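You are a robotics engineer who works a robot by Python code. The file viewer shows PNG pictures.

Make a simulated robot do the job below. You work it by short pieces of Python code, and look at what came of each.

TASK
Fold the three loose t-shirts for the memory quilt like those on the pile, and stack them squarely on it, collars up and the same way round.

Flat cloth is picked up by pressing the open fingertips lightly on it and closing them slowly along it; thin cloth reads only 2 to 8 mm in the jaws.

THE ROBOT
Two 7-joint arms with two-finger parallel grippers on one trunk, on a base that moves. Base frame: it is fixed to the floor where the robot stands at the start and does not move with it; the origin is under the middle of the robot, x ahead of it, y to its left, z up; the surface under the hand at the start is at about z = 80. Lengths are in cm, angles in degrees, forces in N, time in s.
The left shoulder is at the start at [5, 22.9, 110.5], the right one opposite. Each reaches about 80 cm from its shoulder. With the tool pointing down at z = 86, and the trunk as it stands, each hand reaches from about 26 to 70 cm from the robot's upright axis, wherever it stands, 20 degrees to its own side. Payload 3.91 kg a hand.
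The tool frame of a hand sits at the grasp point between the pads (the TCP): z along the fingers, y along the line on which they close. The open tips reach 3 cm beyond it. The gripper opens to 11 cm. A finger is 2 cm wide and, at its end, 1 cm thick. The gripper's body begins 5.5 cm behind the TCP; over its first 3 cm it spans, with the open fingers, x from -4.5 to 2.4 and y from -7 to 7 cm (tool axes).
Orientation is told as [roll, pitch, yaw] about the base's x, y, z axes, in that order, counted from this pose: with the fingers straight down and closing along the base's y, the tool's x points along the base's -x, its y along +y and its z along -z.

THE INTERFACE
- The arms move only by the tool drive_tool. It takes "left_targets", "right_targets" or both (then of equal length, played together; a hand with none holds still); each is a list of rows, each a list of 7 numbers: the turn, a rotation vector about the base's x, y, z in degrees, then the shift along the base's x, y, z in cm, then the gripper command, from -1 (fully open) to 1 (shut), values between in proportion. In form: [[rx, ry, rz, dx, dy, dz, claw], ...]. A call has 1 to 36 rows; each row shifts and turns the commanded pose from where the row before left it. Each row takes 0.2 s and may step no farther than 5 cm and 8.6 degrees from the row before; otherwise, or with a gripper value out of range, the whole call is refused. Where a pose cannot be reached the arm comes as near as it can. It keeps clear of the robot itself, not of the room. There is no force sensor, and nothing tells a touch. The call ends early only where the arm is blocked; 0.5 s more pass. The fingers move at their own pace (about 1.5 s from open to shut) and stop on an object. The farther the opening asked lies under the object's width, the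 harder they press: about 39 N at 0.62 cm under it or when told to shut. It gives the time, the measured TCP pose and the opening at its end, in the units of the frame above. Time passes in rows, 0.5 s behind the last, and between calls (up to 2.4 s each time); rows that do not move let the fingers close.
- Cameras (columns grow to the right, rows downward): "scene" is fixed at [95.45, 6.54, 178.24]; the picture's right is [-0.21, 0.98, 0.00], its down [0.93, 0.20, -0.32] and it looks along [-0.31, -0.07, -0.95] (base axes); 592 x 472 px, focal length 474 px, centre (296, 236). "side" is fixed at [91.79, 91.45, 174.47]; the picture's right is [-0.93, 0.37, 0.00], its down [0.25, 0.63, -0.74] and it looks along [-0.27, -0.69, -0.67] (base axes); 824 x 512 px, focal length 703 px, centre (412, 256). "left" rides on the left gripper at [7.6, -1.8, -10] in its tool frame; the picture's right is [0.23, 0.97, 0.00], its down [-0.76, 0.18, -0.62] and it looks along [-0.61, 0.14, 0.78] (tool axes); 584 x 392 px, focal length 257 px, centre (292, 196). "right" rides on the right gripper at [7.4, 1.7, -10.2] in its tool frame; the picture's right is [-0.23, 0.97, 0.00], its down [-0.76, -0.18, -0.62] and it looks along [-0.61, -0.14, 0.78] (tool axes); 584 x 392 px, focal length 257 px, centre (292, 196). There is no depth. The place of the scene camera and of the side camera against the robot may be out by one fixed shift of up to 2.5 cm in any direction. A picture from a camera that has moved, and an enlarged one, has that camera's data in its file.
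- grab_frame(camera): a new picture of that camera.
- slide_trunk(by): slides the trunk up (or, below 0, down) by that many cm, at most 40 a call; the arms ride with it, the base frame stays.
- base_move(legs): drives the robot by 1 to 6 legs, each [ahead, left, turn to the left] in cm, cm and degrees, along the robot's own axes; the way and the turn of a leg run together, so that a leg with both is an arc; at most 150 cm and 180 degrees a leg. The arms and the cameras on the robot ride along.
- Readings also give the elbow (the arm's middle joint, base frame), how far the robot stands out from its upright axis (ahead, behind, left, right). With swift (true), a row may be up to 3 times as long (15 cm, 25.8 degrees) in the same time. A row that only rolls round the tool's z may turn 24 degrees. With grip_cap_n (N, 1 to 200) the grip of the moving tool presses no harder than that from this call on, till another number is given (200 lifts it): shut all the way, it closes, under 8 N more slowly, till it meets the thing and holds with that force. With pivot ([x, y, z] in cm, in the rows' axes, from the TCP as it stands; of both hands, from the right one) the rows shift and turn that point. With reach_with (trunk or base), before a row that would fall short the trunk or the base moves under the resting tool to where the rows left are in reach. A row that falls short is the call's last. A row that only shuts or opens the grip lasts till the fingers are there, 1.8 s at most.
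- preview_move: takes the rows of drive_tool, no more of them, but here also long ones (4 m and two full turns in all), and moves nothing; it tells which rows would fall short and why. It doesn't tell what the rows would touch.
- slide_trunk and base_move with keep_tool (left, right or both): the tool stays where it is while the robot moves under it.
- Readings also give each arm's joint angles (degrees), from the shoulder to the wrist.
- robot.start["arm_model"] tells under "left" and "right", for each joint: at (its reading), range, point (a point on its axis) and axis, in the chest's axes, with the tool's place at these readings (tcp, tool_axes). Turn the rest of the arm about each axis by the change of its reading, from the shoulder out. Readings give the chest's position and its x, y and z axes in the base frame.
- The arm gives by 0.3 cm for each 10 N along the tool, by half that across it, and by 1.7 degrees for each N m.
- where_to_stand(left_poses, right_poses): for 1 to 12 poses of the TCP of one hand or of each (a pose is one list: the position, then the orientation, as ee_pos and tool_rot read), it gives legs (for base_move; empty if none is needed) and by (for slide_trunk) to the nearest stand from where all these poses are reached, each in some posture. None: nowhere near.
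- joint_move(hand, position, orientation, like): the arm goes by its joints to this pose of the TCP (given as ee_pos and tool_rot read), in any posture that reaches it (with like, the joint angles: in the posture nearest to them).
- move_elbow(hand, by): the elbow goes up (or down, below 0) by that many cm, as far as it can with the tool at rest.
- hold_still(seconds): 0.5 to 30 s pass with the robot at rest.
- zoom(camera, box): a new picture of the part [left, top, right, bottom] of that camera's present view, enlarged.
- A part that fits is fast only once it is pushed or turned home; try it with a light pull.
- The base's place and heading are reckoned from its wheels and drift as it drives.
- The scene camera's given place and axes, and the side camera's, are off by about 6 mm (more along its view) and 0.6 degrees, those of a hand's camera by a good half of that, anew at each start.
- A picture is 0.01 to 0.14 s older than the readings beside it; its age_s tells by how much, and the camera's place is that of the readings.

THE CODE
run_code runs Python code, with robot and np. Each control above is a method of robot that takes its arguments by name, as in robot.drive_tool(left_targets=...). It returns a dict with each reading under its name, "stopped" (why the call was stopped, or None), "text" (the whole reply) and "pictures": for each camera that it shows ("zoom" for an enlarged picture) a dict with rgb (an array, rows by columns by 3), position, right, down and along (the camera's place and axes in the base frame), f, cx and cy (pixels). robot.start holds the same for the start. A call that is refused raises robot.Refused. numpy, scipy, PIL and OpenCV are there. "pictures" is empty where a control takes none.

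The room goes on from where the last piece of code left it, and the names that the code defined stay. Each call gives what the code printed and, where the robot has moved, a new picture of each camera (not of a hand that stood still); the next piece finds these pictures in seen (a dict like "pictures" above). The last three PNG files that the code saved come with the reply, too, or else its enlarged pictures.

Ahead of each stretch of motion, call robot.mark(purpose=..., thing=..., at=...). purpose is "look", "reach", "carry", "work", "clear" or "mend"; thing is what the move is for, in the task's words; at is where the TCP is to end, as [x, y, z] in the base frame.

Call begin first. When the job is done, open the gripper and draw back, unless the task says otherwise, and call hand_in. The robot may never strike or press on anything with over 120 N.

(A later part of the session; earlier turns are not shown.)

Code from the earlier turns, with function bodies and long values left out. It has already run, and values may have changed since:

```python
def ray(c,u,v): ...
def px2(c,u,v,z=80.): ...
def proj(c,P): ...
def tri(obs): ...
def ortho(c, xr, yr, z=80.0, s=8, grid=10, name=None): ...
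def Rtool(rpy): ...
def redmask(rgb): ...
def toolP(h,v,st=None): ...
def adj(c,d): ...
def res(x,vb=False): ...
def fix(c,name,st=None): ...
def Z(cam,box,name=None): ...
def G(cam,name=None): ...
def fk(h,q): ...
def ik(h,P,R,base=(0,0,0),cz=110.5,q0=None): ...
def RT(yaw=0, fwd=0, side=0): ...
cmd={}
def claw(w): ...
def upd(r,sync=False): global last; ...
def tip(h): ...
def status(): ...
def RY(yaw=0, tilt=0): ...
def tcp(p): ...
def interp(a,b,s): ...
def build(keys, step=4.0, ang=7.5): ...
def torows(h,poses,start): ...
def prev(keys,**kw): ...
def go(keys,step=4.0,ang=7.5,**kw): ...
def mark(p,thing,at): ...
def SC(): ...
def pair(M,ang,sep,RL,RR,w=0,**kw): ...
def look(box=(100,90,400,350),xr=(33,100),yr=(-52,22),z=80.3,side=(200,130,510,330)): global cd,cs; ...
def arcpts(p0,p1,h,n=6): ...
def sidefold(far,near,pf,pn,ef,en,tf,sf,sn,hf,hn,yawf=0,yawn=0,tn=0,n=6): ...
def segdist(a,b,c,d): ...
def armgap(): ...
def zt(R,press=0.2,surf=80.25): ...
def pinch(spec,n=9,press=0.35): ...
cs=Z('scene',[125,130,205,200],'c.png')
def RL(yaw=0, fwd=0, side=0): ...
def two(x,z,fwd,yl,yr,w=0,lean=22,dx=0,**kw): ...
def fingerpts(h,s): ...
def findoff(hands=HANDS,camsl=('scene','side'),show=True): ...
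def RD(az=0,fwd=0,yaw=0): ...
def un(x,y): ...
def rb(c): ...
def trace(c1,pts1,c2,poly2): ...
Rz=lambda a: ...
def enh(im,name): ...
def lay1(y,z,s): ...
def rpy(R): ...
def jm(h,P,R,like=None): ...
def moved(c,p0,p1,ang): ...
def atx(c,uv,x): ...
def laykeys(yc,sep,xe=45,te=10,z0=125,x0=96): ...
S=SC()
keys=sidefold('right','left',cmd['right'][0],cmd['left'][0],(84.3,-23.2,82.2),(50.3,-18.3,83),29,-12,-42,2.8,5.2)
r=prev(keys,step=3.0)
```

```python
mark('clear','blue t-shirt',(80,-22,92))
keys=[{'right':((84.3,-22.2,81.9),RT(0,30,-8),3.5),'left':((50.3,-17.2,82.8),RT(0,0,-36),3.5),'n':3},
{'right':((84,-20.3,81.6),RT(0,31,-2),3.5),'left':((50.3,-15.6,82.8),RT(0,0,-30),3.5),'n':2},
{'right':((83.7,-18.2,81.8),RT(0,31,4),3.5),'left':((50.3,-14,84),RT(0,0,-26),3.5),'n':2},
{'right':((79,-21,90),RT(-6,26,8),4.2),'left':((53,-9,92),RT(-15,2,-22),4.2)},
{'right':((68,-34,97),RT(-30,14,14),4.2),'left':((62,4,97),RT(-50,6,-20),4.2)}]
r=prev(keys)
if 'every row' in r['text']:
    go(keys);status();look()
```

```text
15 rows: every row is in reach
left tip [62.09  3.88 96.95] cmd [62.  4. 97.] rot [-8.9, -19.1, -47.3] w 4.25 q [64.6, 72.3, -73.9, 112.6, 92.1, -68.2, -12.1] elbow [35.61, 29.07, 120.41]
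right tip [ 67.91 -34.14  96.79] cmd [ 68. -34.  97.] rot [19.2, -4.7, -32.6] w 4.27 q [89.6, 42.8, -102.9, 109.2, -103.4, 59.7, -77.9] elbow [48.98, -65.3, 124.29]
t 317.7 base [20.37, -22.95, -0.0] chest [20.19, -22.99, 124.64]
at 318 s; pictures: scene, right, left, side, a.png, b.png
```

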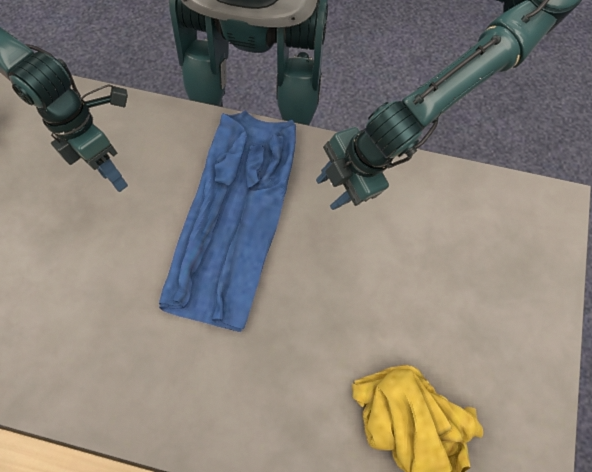

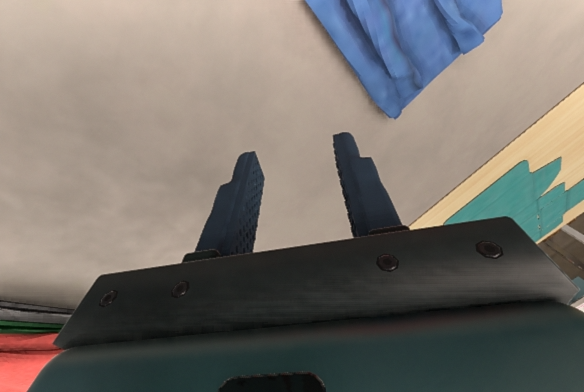

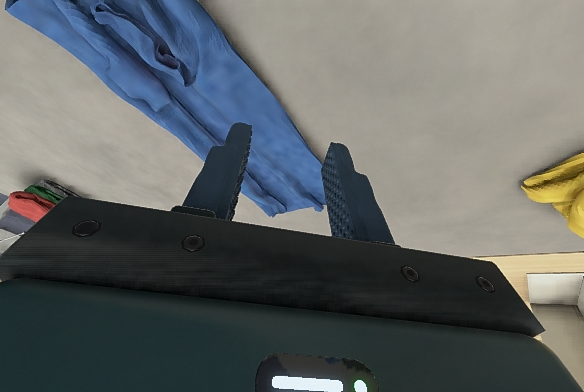

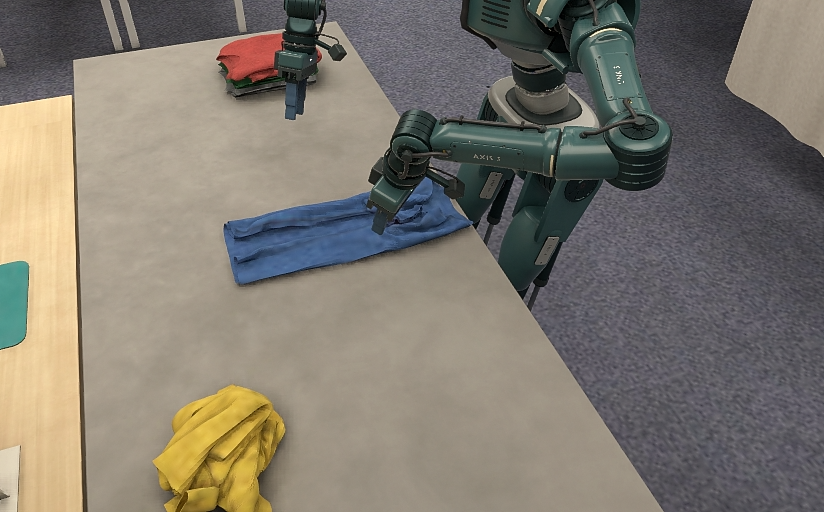

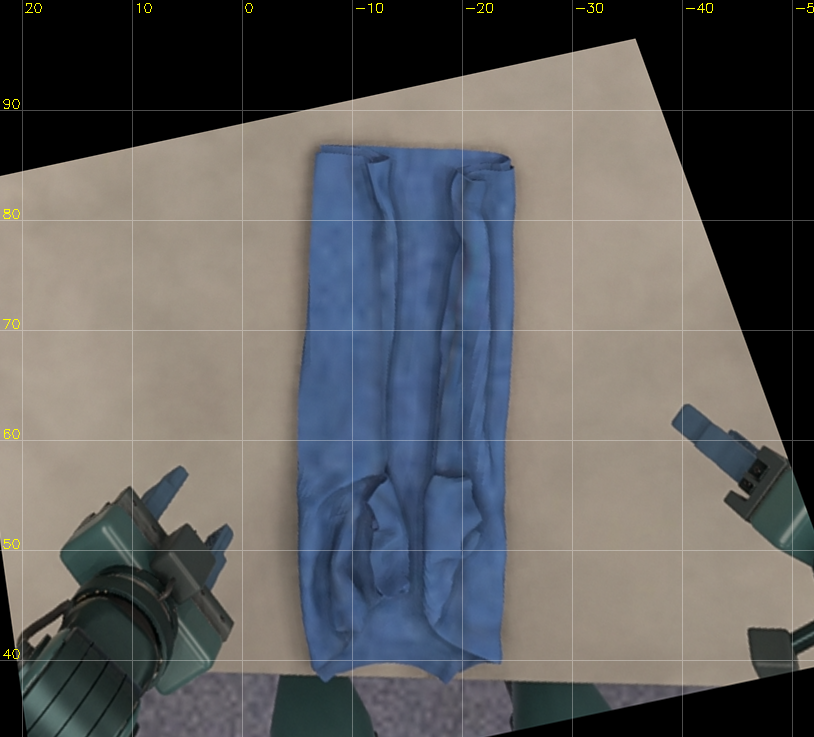

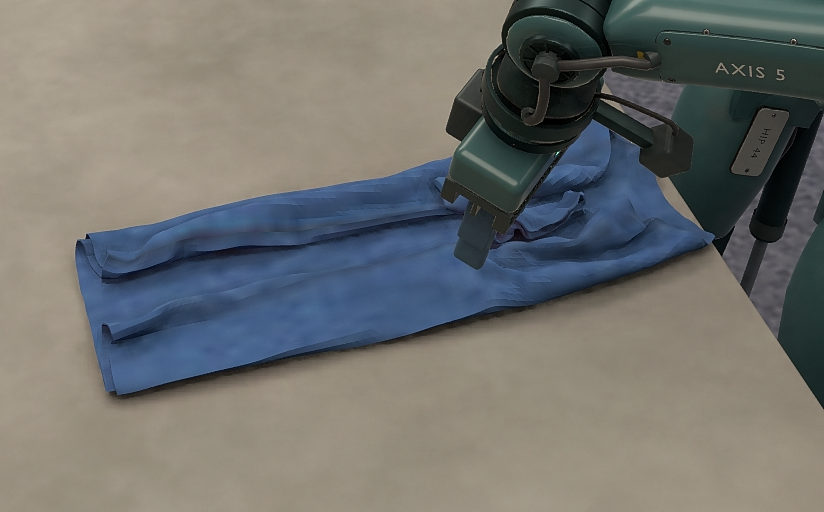

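```python
c=Z('left',[20,0,340,220],'c.png')
c=Z('scene',[150,105,310,335],'a.png')
c=Z('right',[280,0,520,130],'b.png')
```

```text
at 318 s; pictures: c.png, a.png, b.png
```

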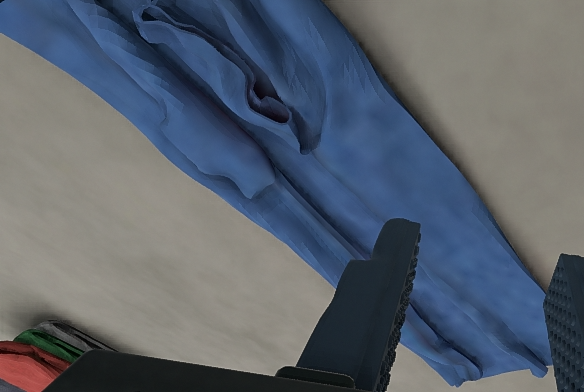

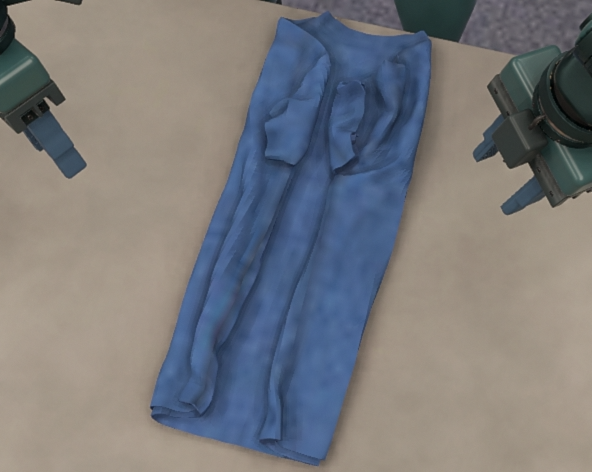

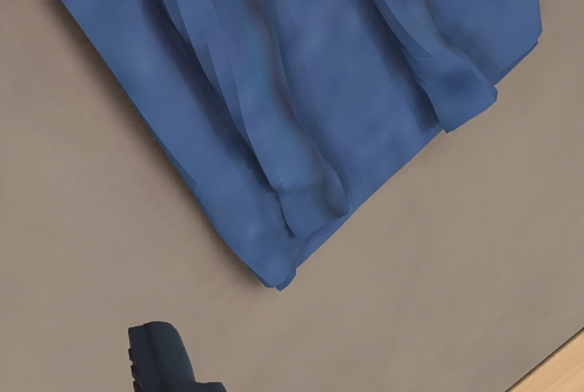

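```python
mark('work','blue t-shirt',(74,-14,84.5))
keys=[{'right':((74,-27,87),RL(-75,14,8),9.5)},{'right':((74.5,-24.2,81.9),RL(-90,2,4),9.5)},
{'right':((74.5,-22,81.4),RL(-90,2,4),9.5),'n':2},{'right':((74.5,-15,81.2),RL(-90,2,6),9.5),'n':4},{'right':((74.5,-14,85),RL(-90,2,10),9.5),'n':2},{'right':((73,-24,92),RL(-90,2,20),4.2)}]
r=prev(keys)
if 'every row' in r['text']:
    go(keys);status();look()
```

```text
21 rows: every row is in reach
left tip [62.13  3.87 96.92] cmd [62.  4. 97.] rot [-8.6, -19.2, -47.4] w 4.25 q [65.8, 72.4, -75.9, 112.6, 91.9, -67.0, -12.2] elbow [35.45, 28.93, 120.87]
right tip [ 72.87 -24.08  91.87] cmd [ 73. -24.  92.] rot [2.1, 19.9, -89.4] w 4.19 q [75.1, 20.9, -90.0, 75.9, -91.8, 64.1, -37.4] elbow [53.84, -54.88, 117.25]
t 322.9 base [20.37, -22.96, -0.0] chest [20.15, -23.0, 125.03]
at 323 s; pictures: scene, right, side, a.png, b.png
```

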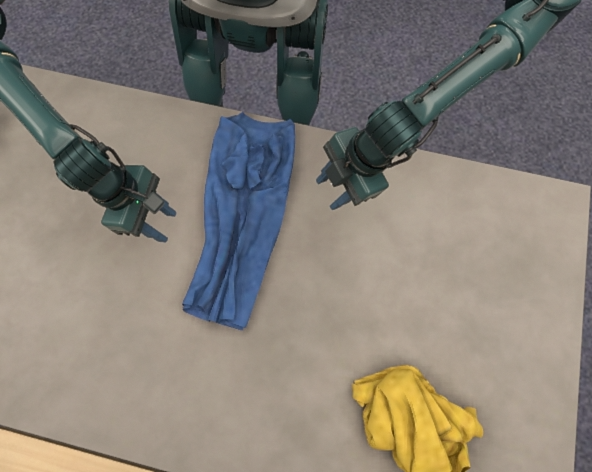

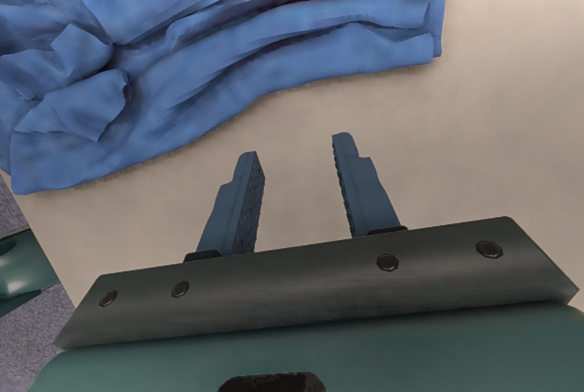

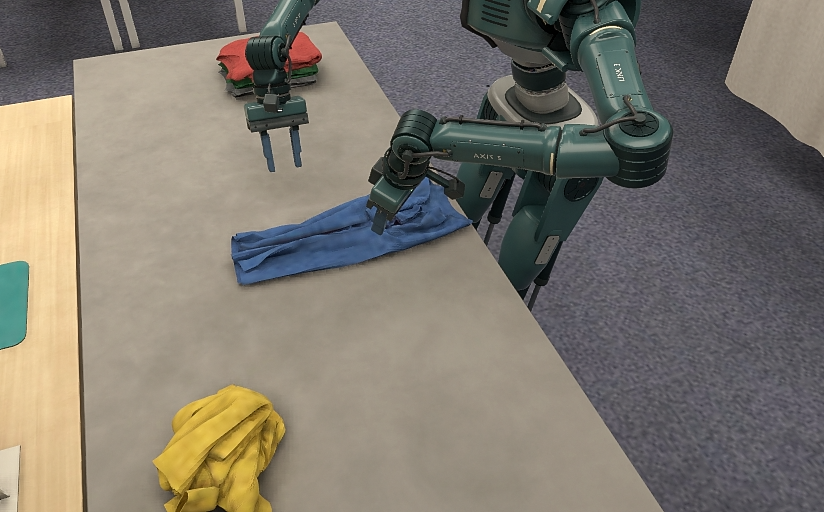

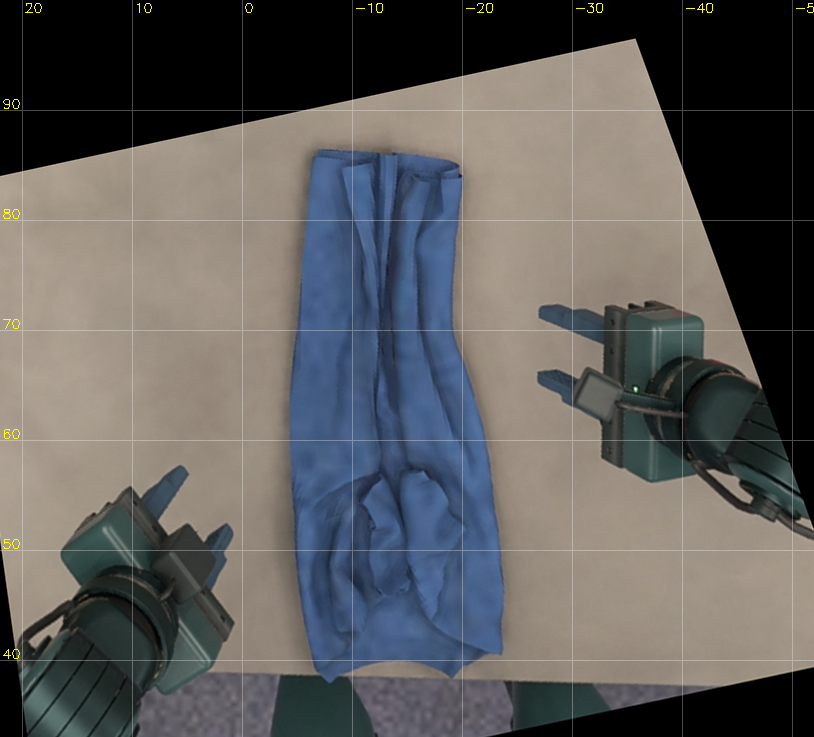

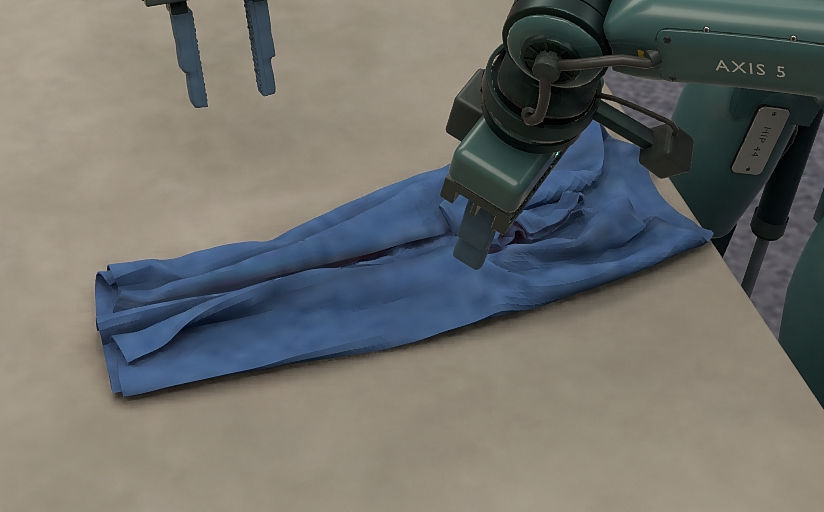

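```python
mark('mend','blue t-shirt',(76.5,-24,83.5))
RLl=RL(-90,0,-22);RRr=RL(-90,0,22)
z=zt(RLl,0.2,80.4);print(z)
keys=[{'left':((74,-4,89),RL(-85,0,-22),9.5),'right':((76,-19.5,87),RRr,9.5),'n':6},
{'left':((76.5,-7.4,83),RLl,9.5),'right':((76.5,-18.6,83),RRr,9.5),'n':2},
{'left':((76.5,-7.4,z),RLl,9.5),'right':((76.5,-18.6,z),RRr,9.5),'n':2},
{'left':((76.5,-7.4,z),RLl,9.5),'right':((76.5,-23.8,z),RRr,9.5),'n':5}]
r=prev(keys)
if 'every row' in r['text']:
    go(keys);status();print(armgap());look()
```

```text
80.57460659341592
15 rows: every row is in reach
left tip [76.72 -7.43 80.8 ] cmd [76.5  -7.4  80.57] rot [0.0, -22.2, -89.8] w 9.54 q [60.8, 25.5, -78.9, 51.1, 92.8, -63.9, -72.5] elbow [50.29, 11.49, 110.85]
right tip [ 76.29 -23.83  80.56] cmd [ 76.5  -23.8   80.57] rot [0.1, 22.2, -90.0] w 9.44 q [64.3, 8.2, -87.7, 44.1, -87.0, 58.3, -60.3] elbow [53.48, -48.27, 111.16]
t 326.3 base [20.37, -22.96, -0.0] chest [20.2, -23.02, 124.7]
16.4
at 326 s; pictures: scene, right, left, side, a.png, b.png
```

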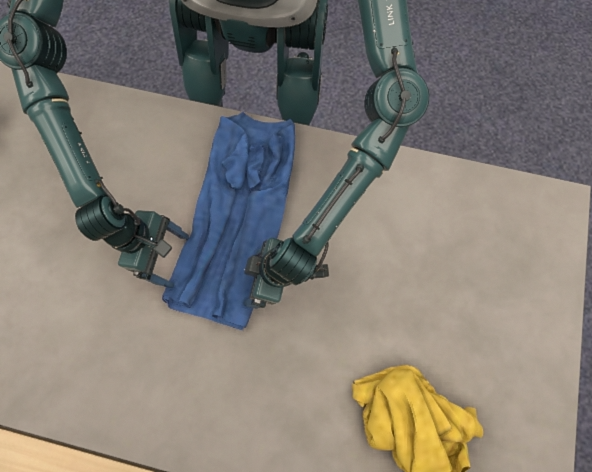

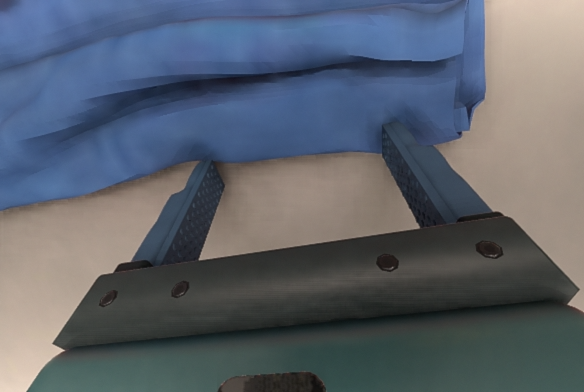

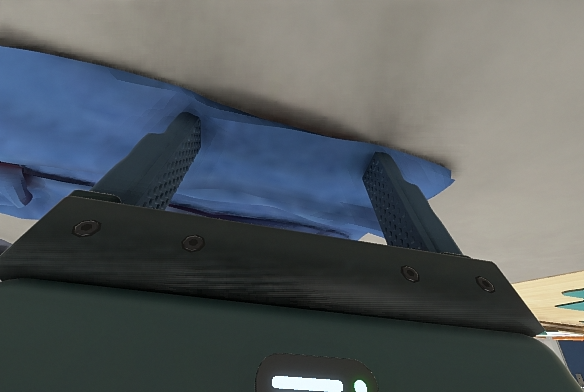

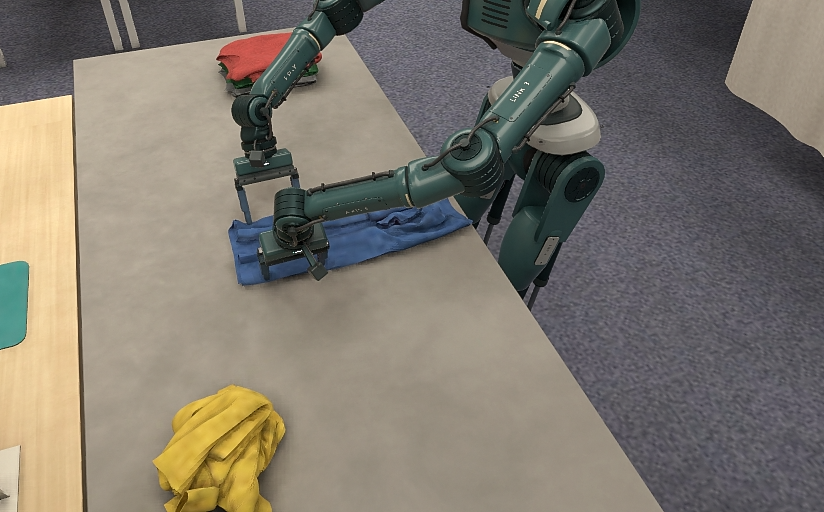

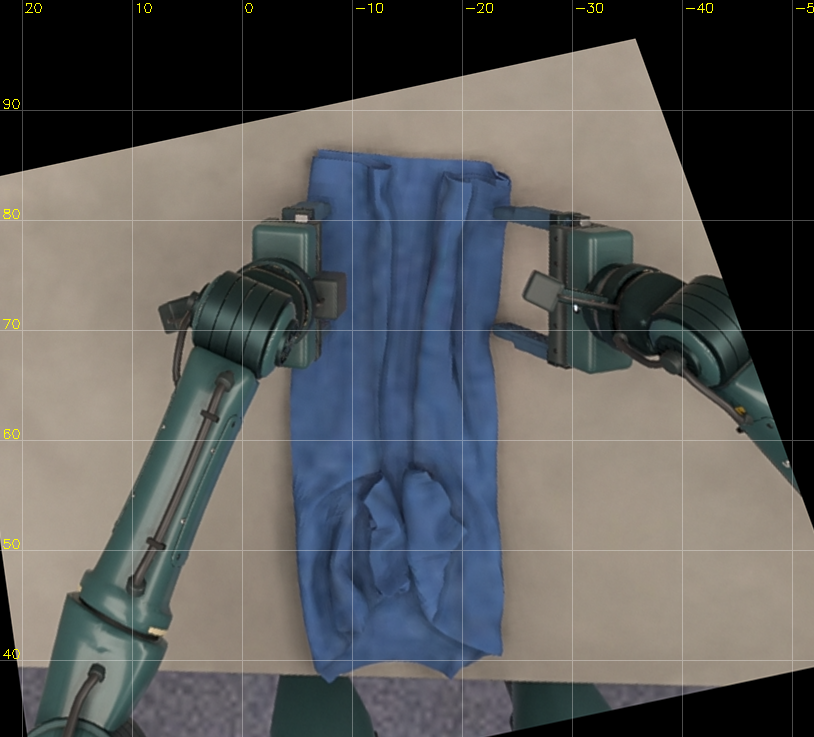

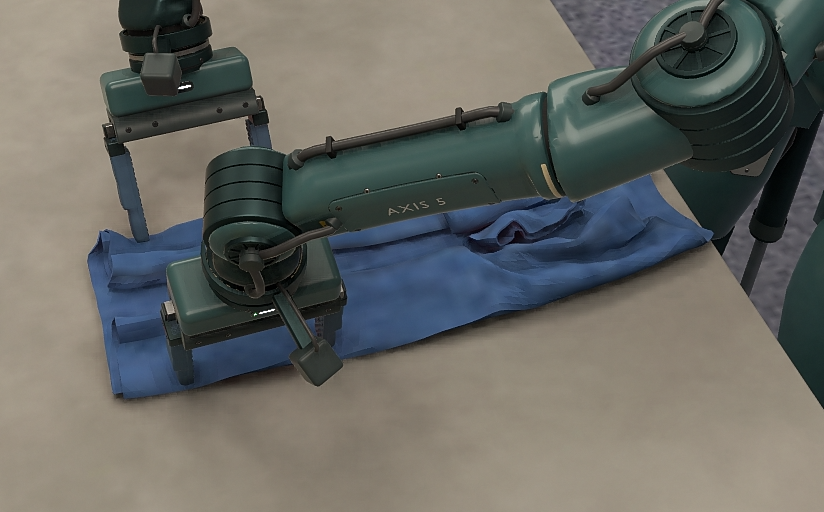

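```python
mark('reach','blue t-shirt',(83,-22,84.5))
go([{'left':((77,-7.6,83.5),RLl,7.5),'right':((77,-23.6,83.5),RRr,7.5),'n':2},two(80,85,-2,-9,-22,w=4.2,n=3)])
r=robot.base_move(legs=[[0.6,7.2,0]],keep_tool='both');upd(r,True)
r=robot.slide_trunk(by=-11.5,keep_tool='both');upd(r,True)
status();look()
```

```text
left tip [80.24 -8.76 85.17] cmd [80.24 -8.76 85.17] rot [-2.0, -22.0, -89.4] w 4.18 q [76.5, 17.7, -78.0, 53.9, 94.4, -77.7, -57.1] elbow [54.87, 14.9, 106.6]
right tip [ 80.06 -22.    85.02] cmd [ 80.06 -22.    85.02] rot [-2.4, 22.2, -91.0] w 4.18 q [78.4, 18.0, -82.6, 54.0, -81.5, 75.7, -56.8] elbow [55.24, -45.83, 107.49]
t 332.6 base [20.82, -15.46, 0.2] chest [20.74, -15.68, 113.39]
at 333 s; pictures: scene, right, left, side, a.png, b.png
```

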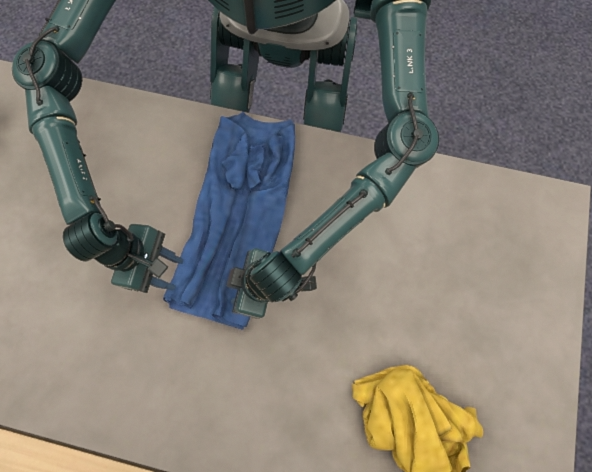

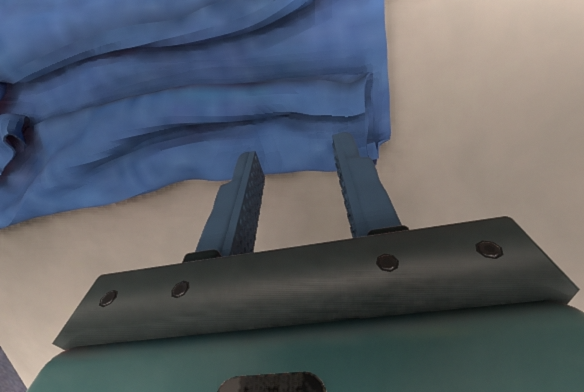

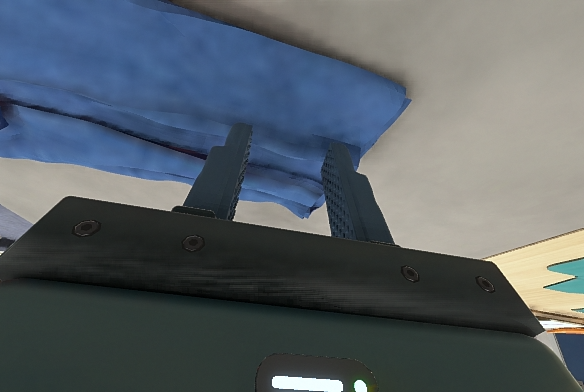

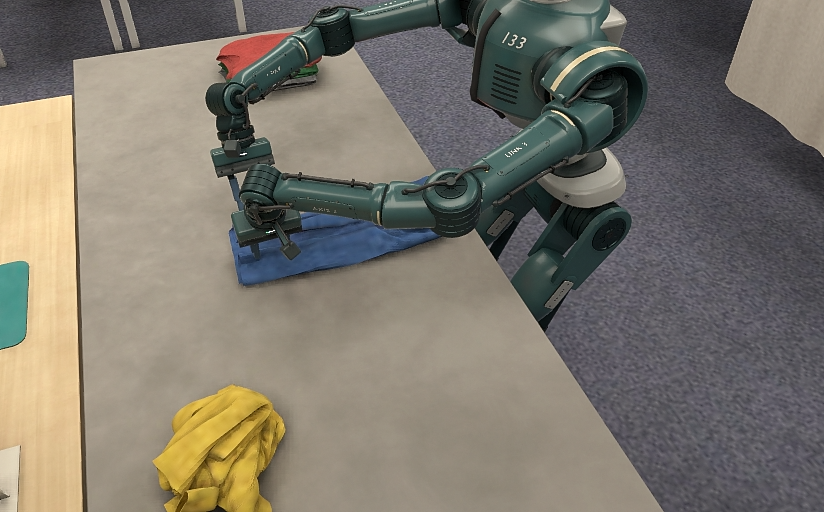

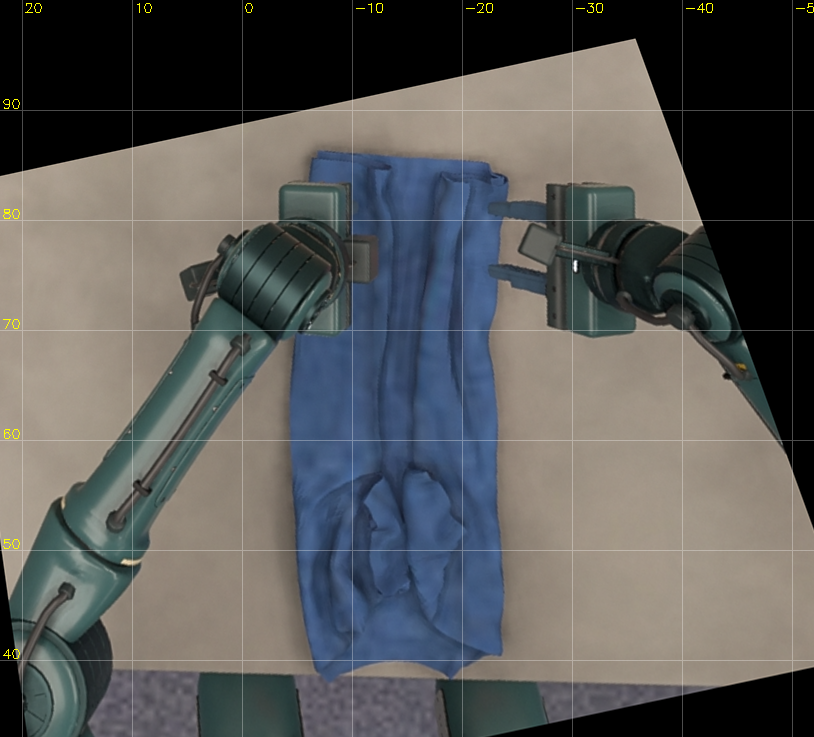

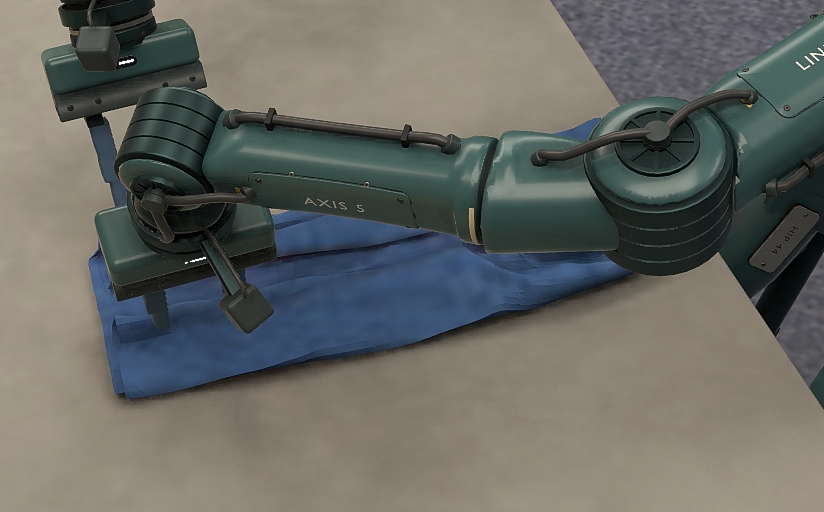

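```python
S=SC()
for z in (80.3,81,81.6):
    print(z,'R:',px2(S['right'],390,139,z).round(1),px2(S['right'],376,163,z).round(1),px2(S['right'],386,30,z).round(1),px2(S['right'],366,116,z).round(1),'L:',px2(S['left'],411,100,z).round(1),px2(S['left'],380,138,z).round(1))
print(px2(cs,*proj(cs,[86.2,-6.9,80.3]),80.3))
print(findoff(hands=('right',),camsl=('scene',)))
```

```text
80.3 R: [ 86.  -22.4  80.3] [ 84.9 -23.9  80.3] [ 86.4 -15.6  80.3] [ 84.6 -20.5  80.3] L: [87.3 -7.  80.3] [ 87.2 -10.7  80.3]
81 R: [ 85.9 -22.3  81. ] [ 84.8 -23.8  81. ] [ 86.3 -15.7  81. ] [ 84.5 -20.5  81. ] L: [86.9 -6.6 81. ] [ 86.8 -10.   81. ]
81.6 R: [ 85.7 -22.2  81.6] [ 84.7 -23.6  81.6] [ 86.1 -15.9  81.6] [ 84.4 -20.5  81.6] L: [86.6 -6.2 81.6] [86.5 -9.5 81.6]
[86.19491985 -6.89776303 80.3       ]
[ 0.3 -4.   0. ]
at 333 s; pictures: off.png
```

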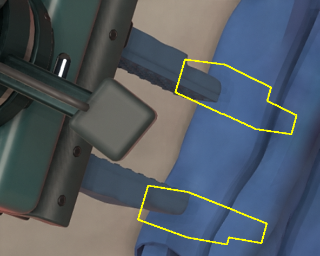

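```python
OFF=np.array([0.8,-0.1,0])
mark('reach','blue t-shirt',(83,-22,81))
keys=[two(83.1,82.6,-3,-8.9,-21.9,w=4.3,dx=1.3,n=2)]
r=prev(keys+[two(83.1,80.4,-3,-8.9,-21.9,w=4.3,dx=1.3,n=2)])
if 'every row' in r['text']:
    go(keys)
    pinch({'left':((83.75,-8.9),(-1,0),80.4),'right':((82.45,-21.9),(-1,0),80.4)},n=8,press=0.4)
    status();look()
```

```text
4 rows: every row is in reach
left tip [82.89 -9.17 80.83] cmd [82.75 -8.9  80.45] rot [-2.5, -22.0, -89.1] w 0.44 q [74.5, 6.5, -76.4, 30.3, 93.8, -76.8, -70.4] elbow [55.73, 8.92, 105.44]
right tip [ 81.57 -21.72  80.75] cmd [ 81.45 -21.9   80.45] rot [-2.6, 21.9, -91.1] w 0.45 q [75.3, 11.7, -82.9, 41.0, -81.5, 73.8, -64.5] elbow [55.77, -42.88, 105.85]
t 336.0 base [20.82, -15.46, 0.2] chest [20.63, -15.62, 113.27]
at 336 s; pictures: scene, right, left, side, a.png, b.png
```

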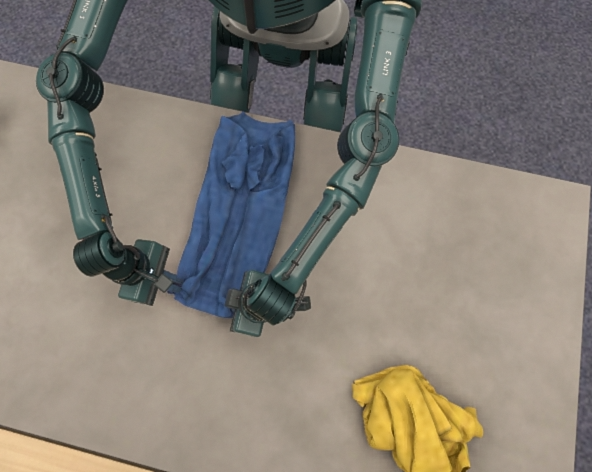

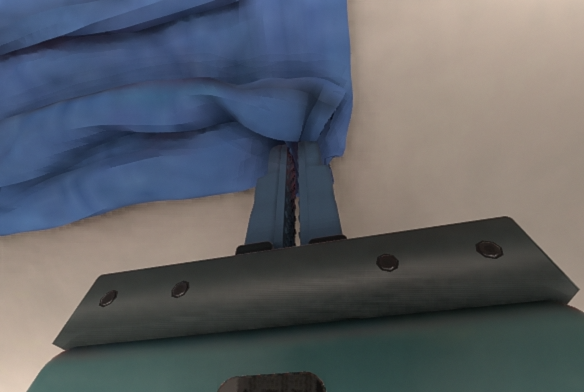

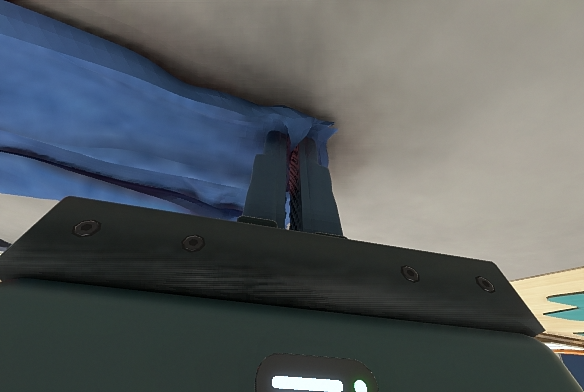

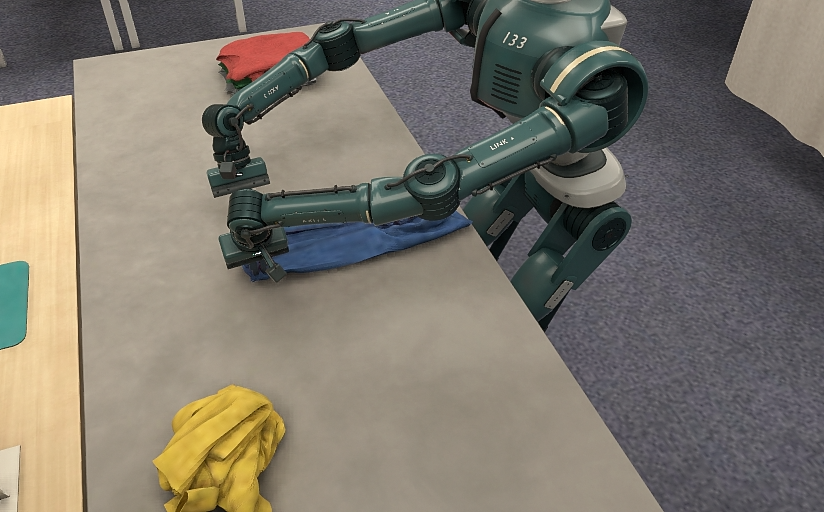

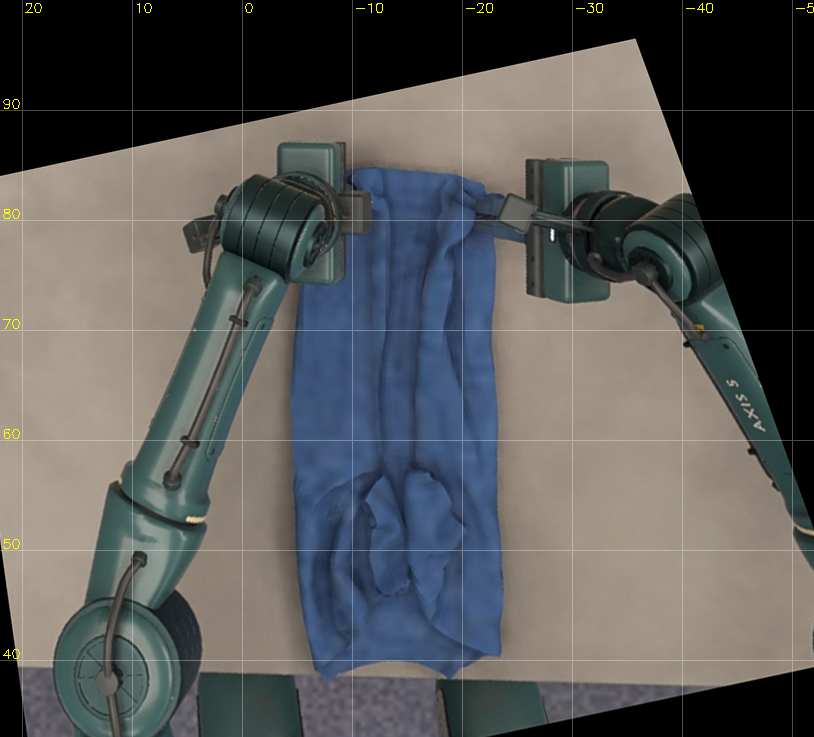

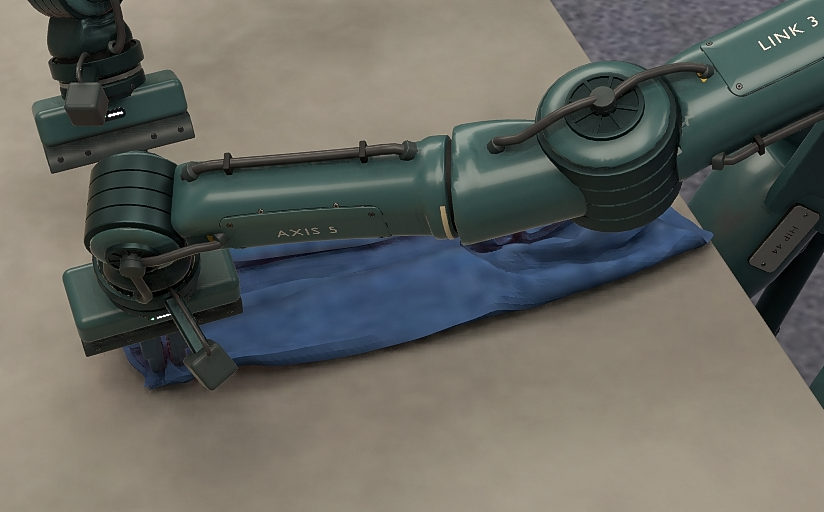

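```python
mark('work','blue t-shirt',(42,-21,86))
keys=[two(81.3,84,0,-8.8,-21.9,dx=1.2),two(78.7,89,5,-8.6,-21.7,dx=1),two(74,93.5,10,-8.4,-21.5,dx=0.8),two(67,95.5,15,-8.2,-21.3,dx=0.6)]
r=prev(keys)
if 'every row' in r['text']:
    go(keys);status();look()
```

```text
7 rows: every row is in reach
left tip [67.37 -8.26 95.41] cmd [67.3 -8.2 95.5] rot [16.3, -21.5, -95.8] w 0.4 q [81.8, 43.0, -76.8, 113.1, 81.8, -73.2, -23.1] elbow [49.68, 26.9, 110.43]
right tip [ 66.79 -21.18  95.38] cmd [ 66.7 -21.3  95.5] rot [16.1, 21.0, -84.2] w 0.45 q [86.7, 40.9, -82.7, 113.6, -97.6, 70.4, -19.1] elbow [50.64, -57.56, 112.52]
t 337.9 base [20.82, -15.46, 0.2] chest [20.8, -15.55, 113.25]
at 338 s; pictures: scene, right, left, side, a.png, b.png
```

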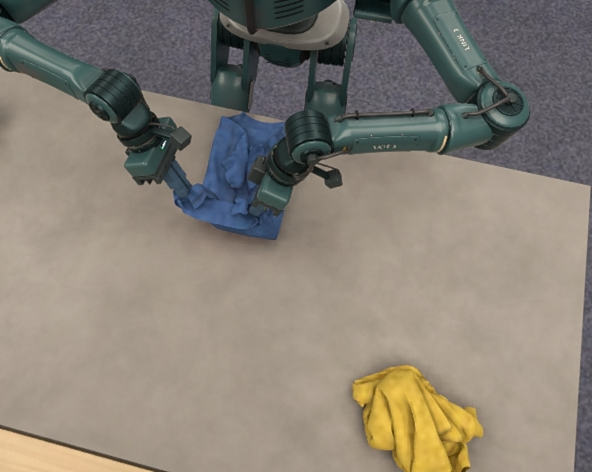

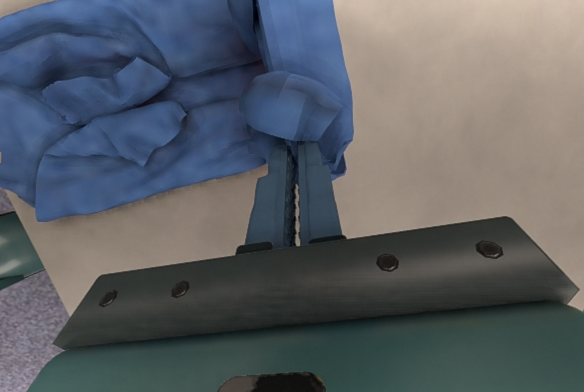

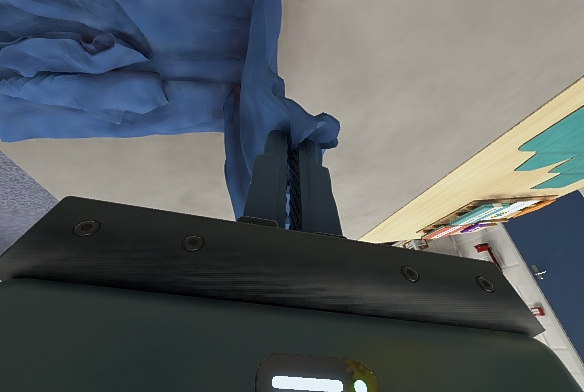

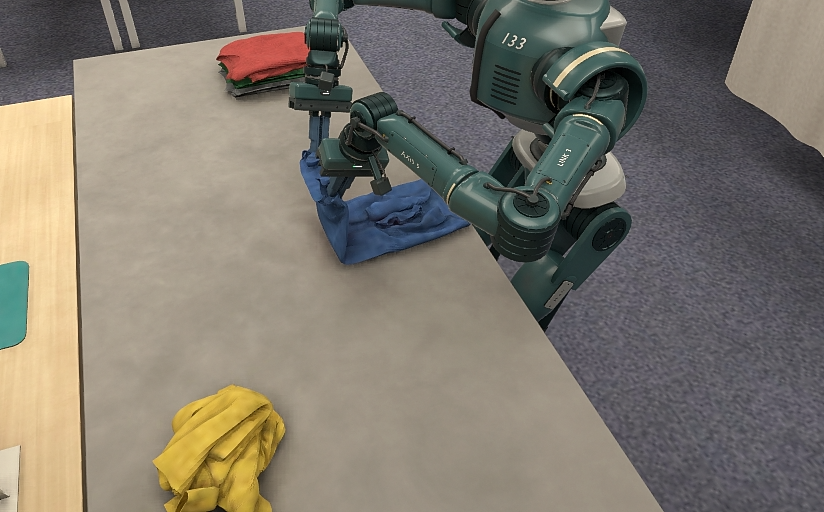

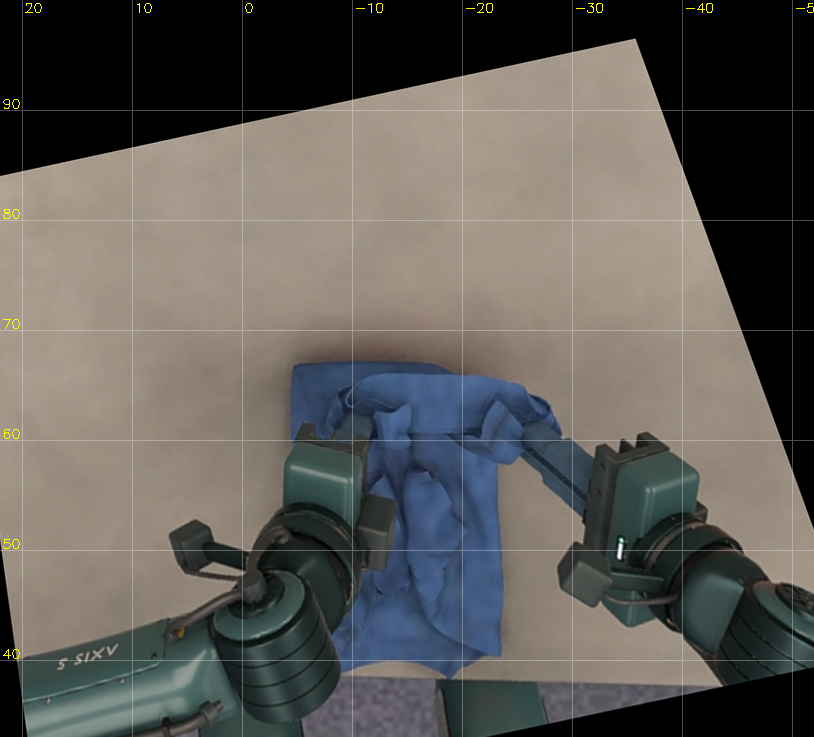

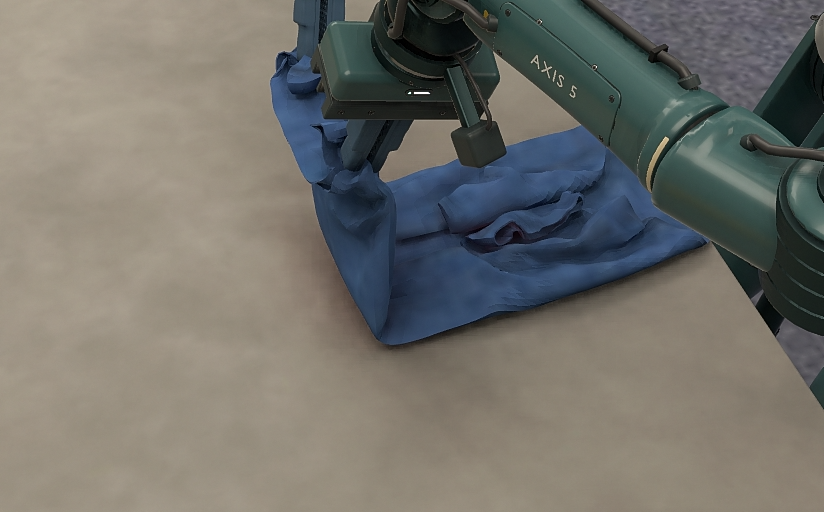

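```python
r=robot.base_move(legs=[[-14,0,0]]);upd(r,True)
status()
keys=[two(48.5,92.3,22,-8.1,-21.1,dx=0.5),two(44.6,87.5,25,-8.1,-21.1,dx=0.5),two(42.2,83.3,28,-8.1,-21.1,dx=0.5)]
r=prev(keys,step=3)
if 'every row' in r['text']:
    go(keys,step=3);status();look()
```

```text
left tip [53.06 -8.42 95.4 ] cmd [53.06 -8.42 95.4 ] rot [16.1, -21.5, -95.8] w 0.4 q [81.8, 42.9, -76.8, 112.9, 82.1, -73.3, -23.4] elbow [35.01, 26.9, 110.33]
right tip [ 52.5  -21.36  95.37] cmd [ 52.5  -21.36  95.37] rot [16.3, 21.3, -84.1] w 0.45 q [86.5, 40.9, -82.6, 113.5, -97.6, 70.2, -19.4] elbow [36.26, -57.62, 112.06]
t 339.6 base [6.41, -15.65, 0.0] chest [6.62, -15.81, 113.14]
7 rows: every row is in reach
left tip [42.47 -8.04 83.39] cmd [42.45 -8.1  83.3 ] rot [29.5, -19.1, -100.8] w 0.4 q [60.5, 50.7, -89.8, 137.8, 33.8, -65.7, -2.2] elbow [29.63, 29.97, 103.05]
right tip [ 41.89 -21.08  83.26] cmd [ 41.95 -21.1   83.3 ] rot [29.5, 19.2, -79.5] w 0.46 q [67.2, 45.0, -97.3, 137.4, -148.3, 67.3, 6.2] elbow [33.03, -58.99, 104.09]
t 342.1 base [6.53, -15.56, -0.0] chest [6.51, -15.83, 113.56]
at 342 s; pictures: scene, right, left, side, a.png, b.png
```

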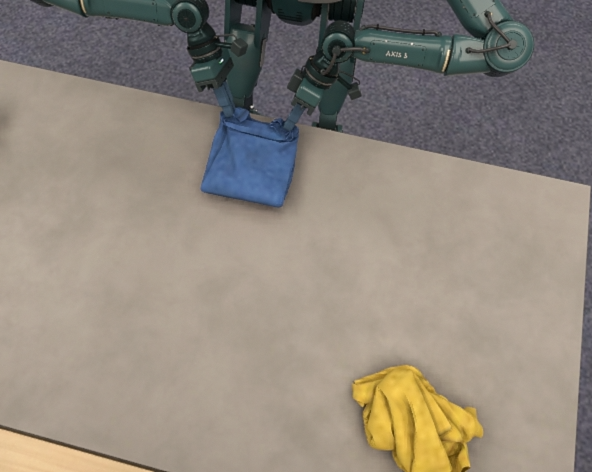

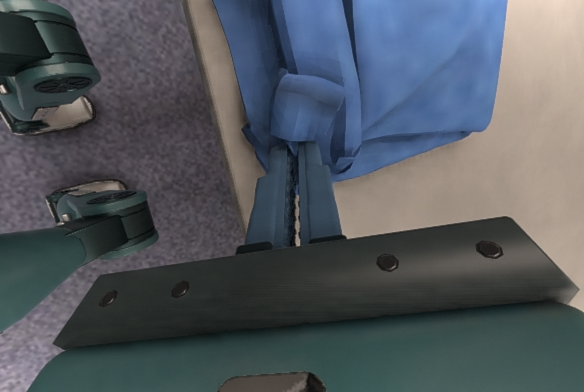

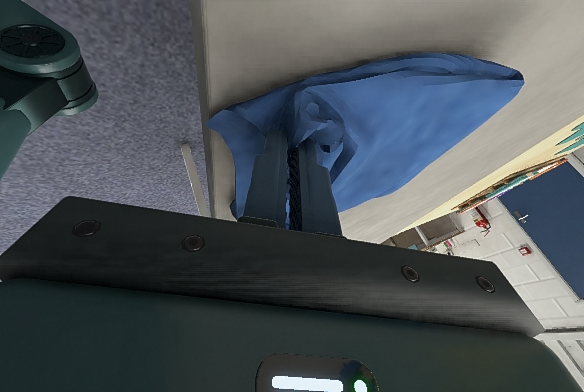

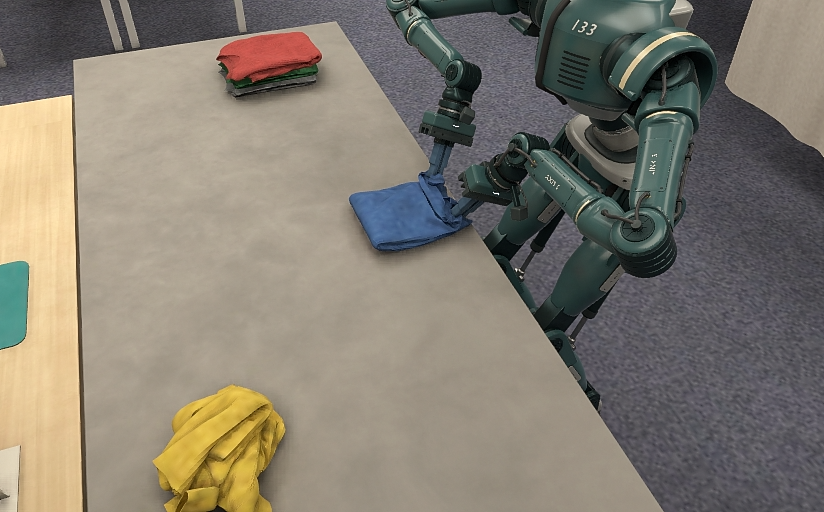

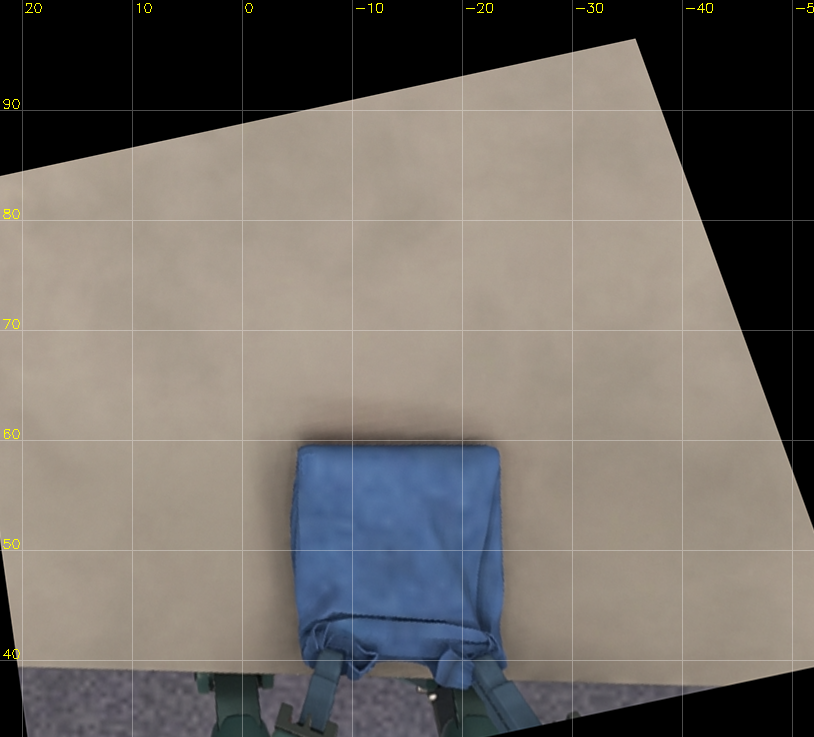

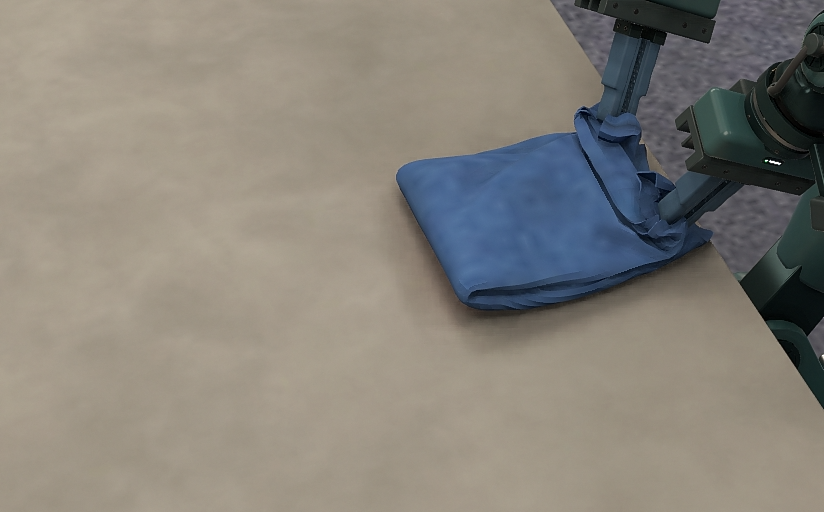

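```python
mark('clear','blue t-shirt',(37,-21,91))
keys=[two(41.6,83.2,18,-8.1,-21.1,w=3.5,n=3),two(39.2,82.7,10,-8.1,-21.1,w=3.5,n=2),two(36.6,82.7,6,-8.1,-21.1,w=3.5,n=2),two(37.5,88,2,-8.1,-21.1,w=3.5),two(46,92,-2,-6,-23,w=4.8)]
r=prev(keys)
if 'every row' in r['text']:
    go(keys);status();look(box=(170,80,330,230),xr=(30,70),yr=(-35,5),z=82,side=(330,150,500,270))
```

```text
12 rows: every row is in reach
left tip [45.99 -6.06 92.01] cmd [46. -6. 92.] rot [-2.3, -21.9, -89.3] w 4.85 q [77.6, 47.8, -76.9, 116.1, 94.7, -77.7, -23.3] elbow [33.39, 29.05, 108.79]
right tip [ 46.18 -22.95  91.85] cmd [ 46. -23.  92.] rot [-2.3, 21.8, -90.9] w 4.77 q [82.2, 44.1, -82.7, 115.1, -85.0, 74.2, -20.0] elbow [35.05, -58.85, 110.48]
t 345.0 base [6.53, -15.56, -0.0] chest [6.5, -15.9, 113.28]
at 345 s; pictures: scene, right, left, side, a.png, b.png
```

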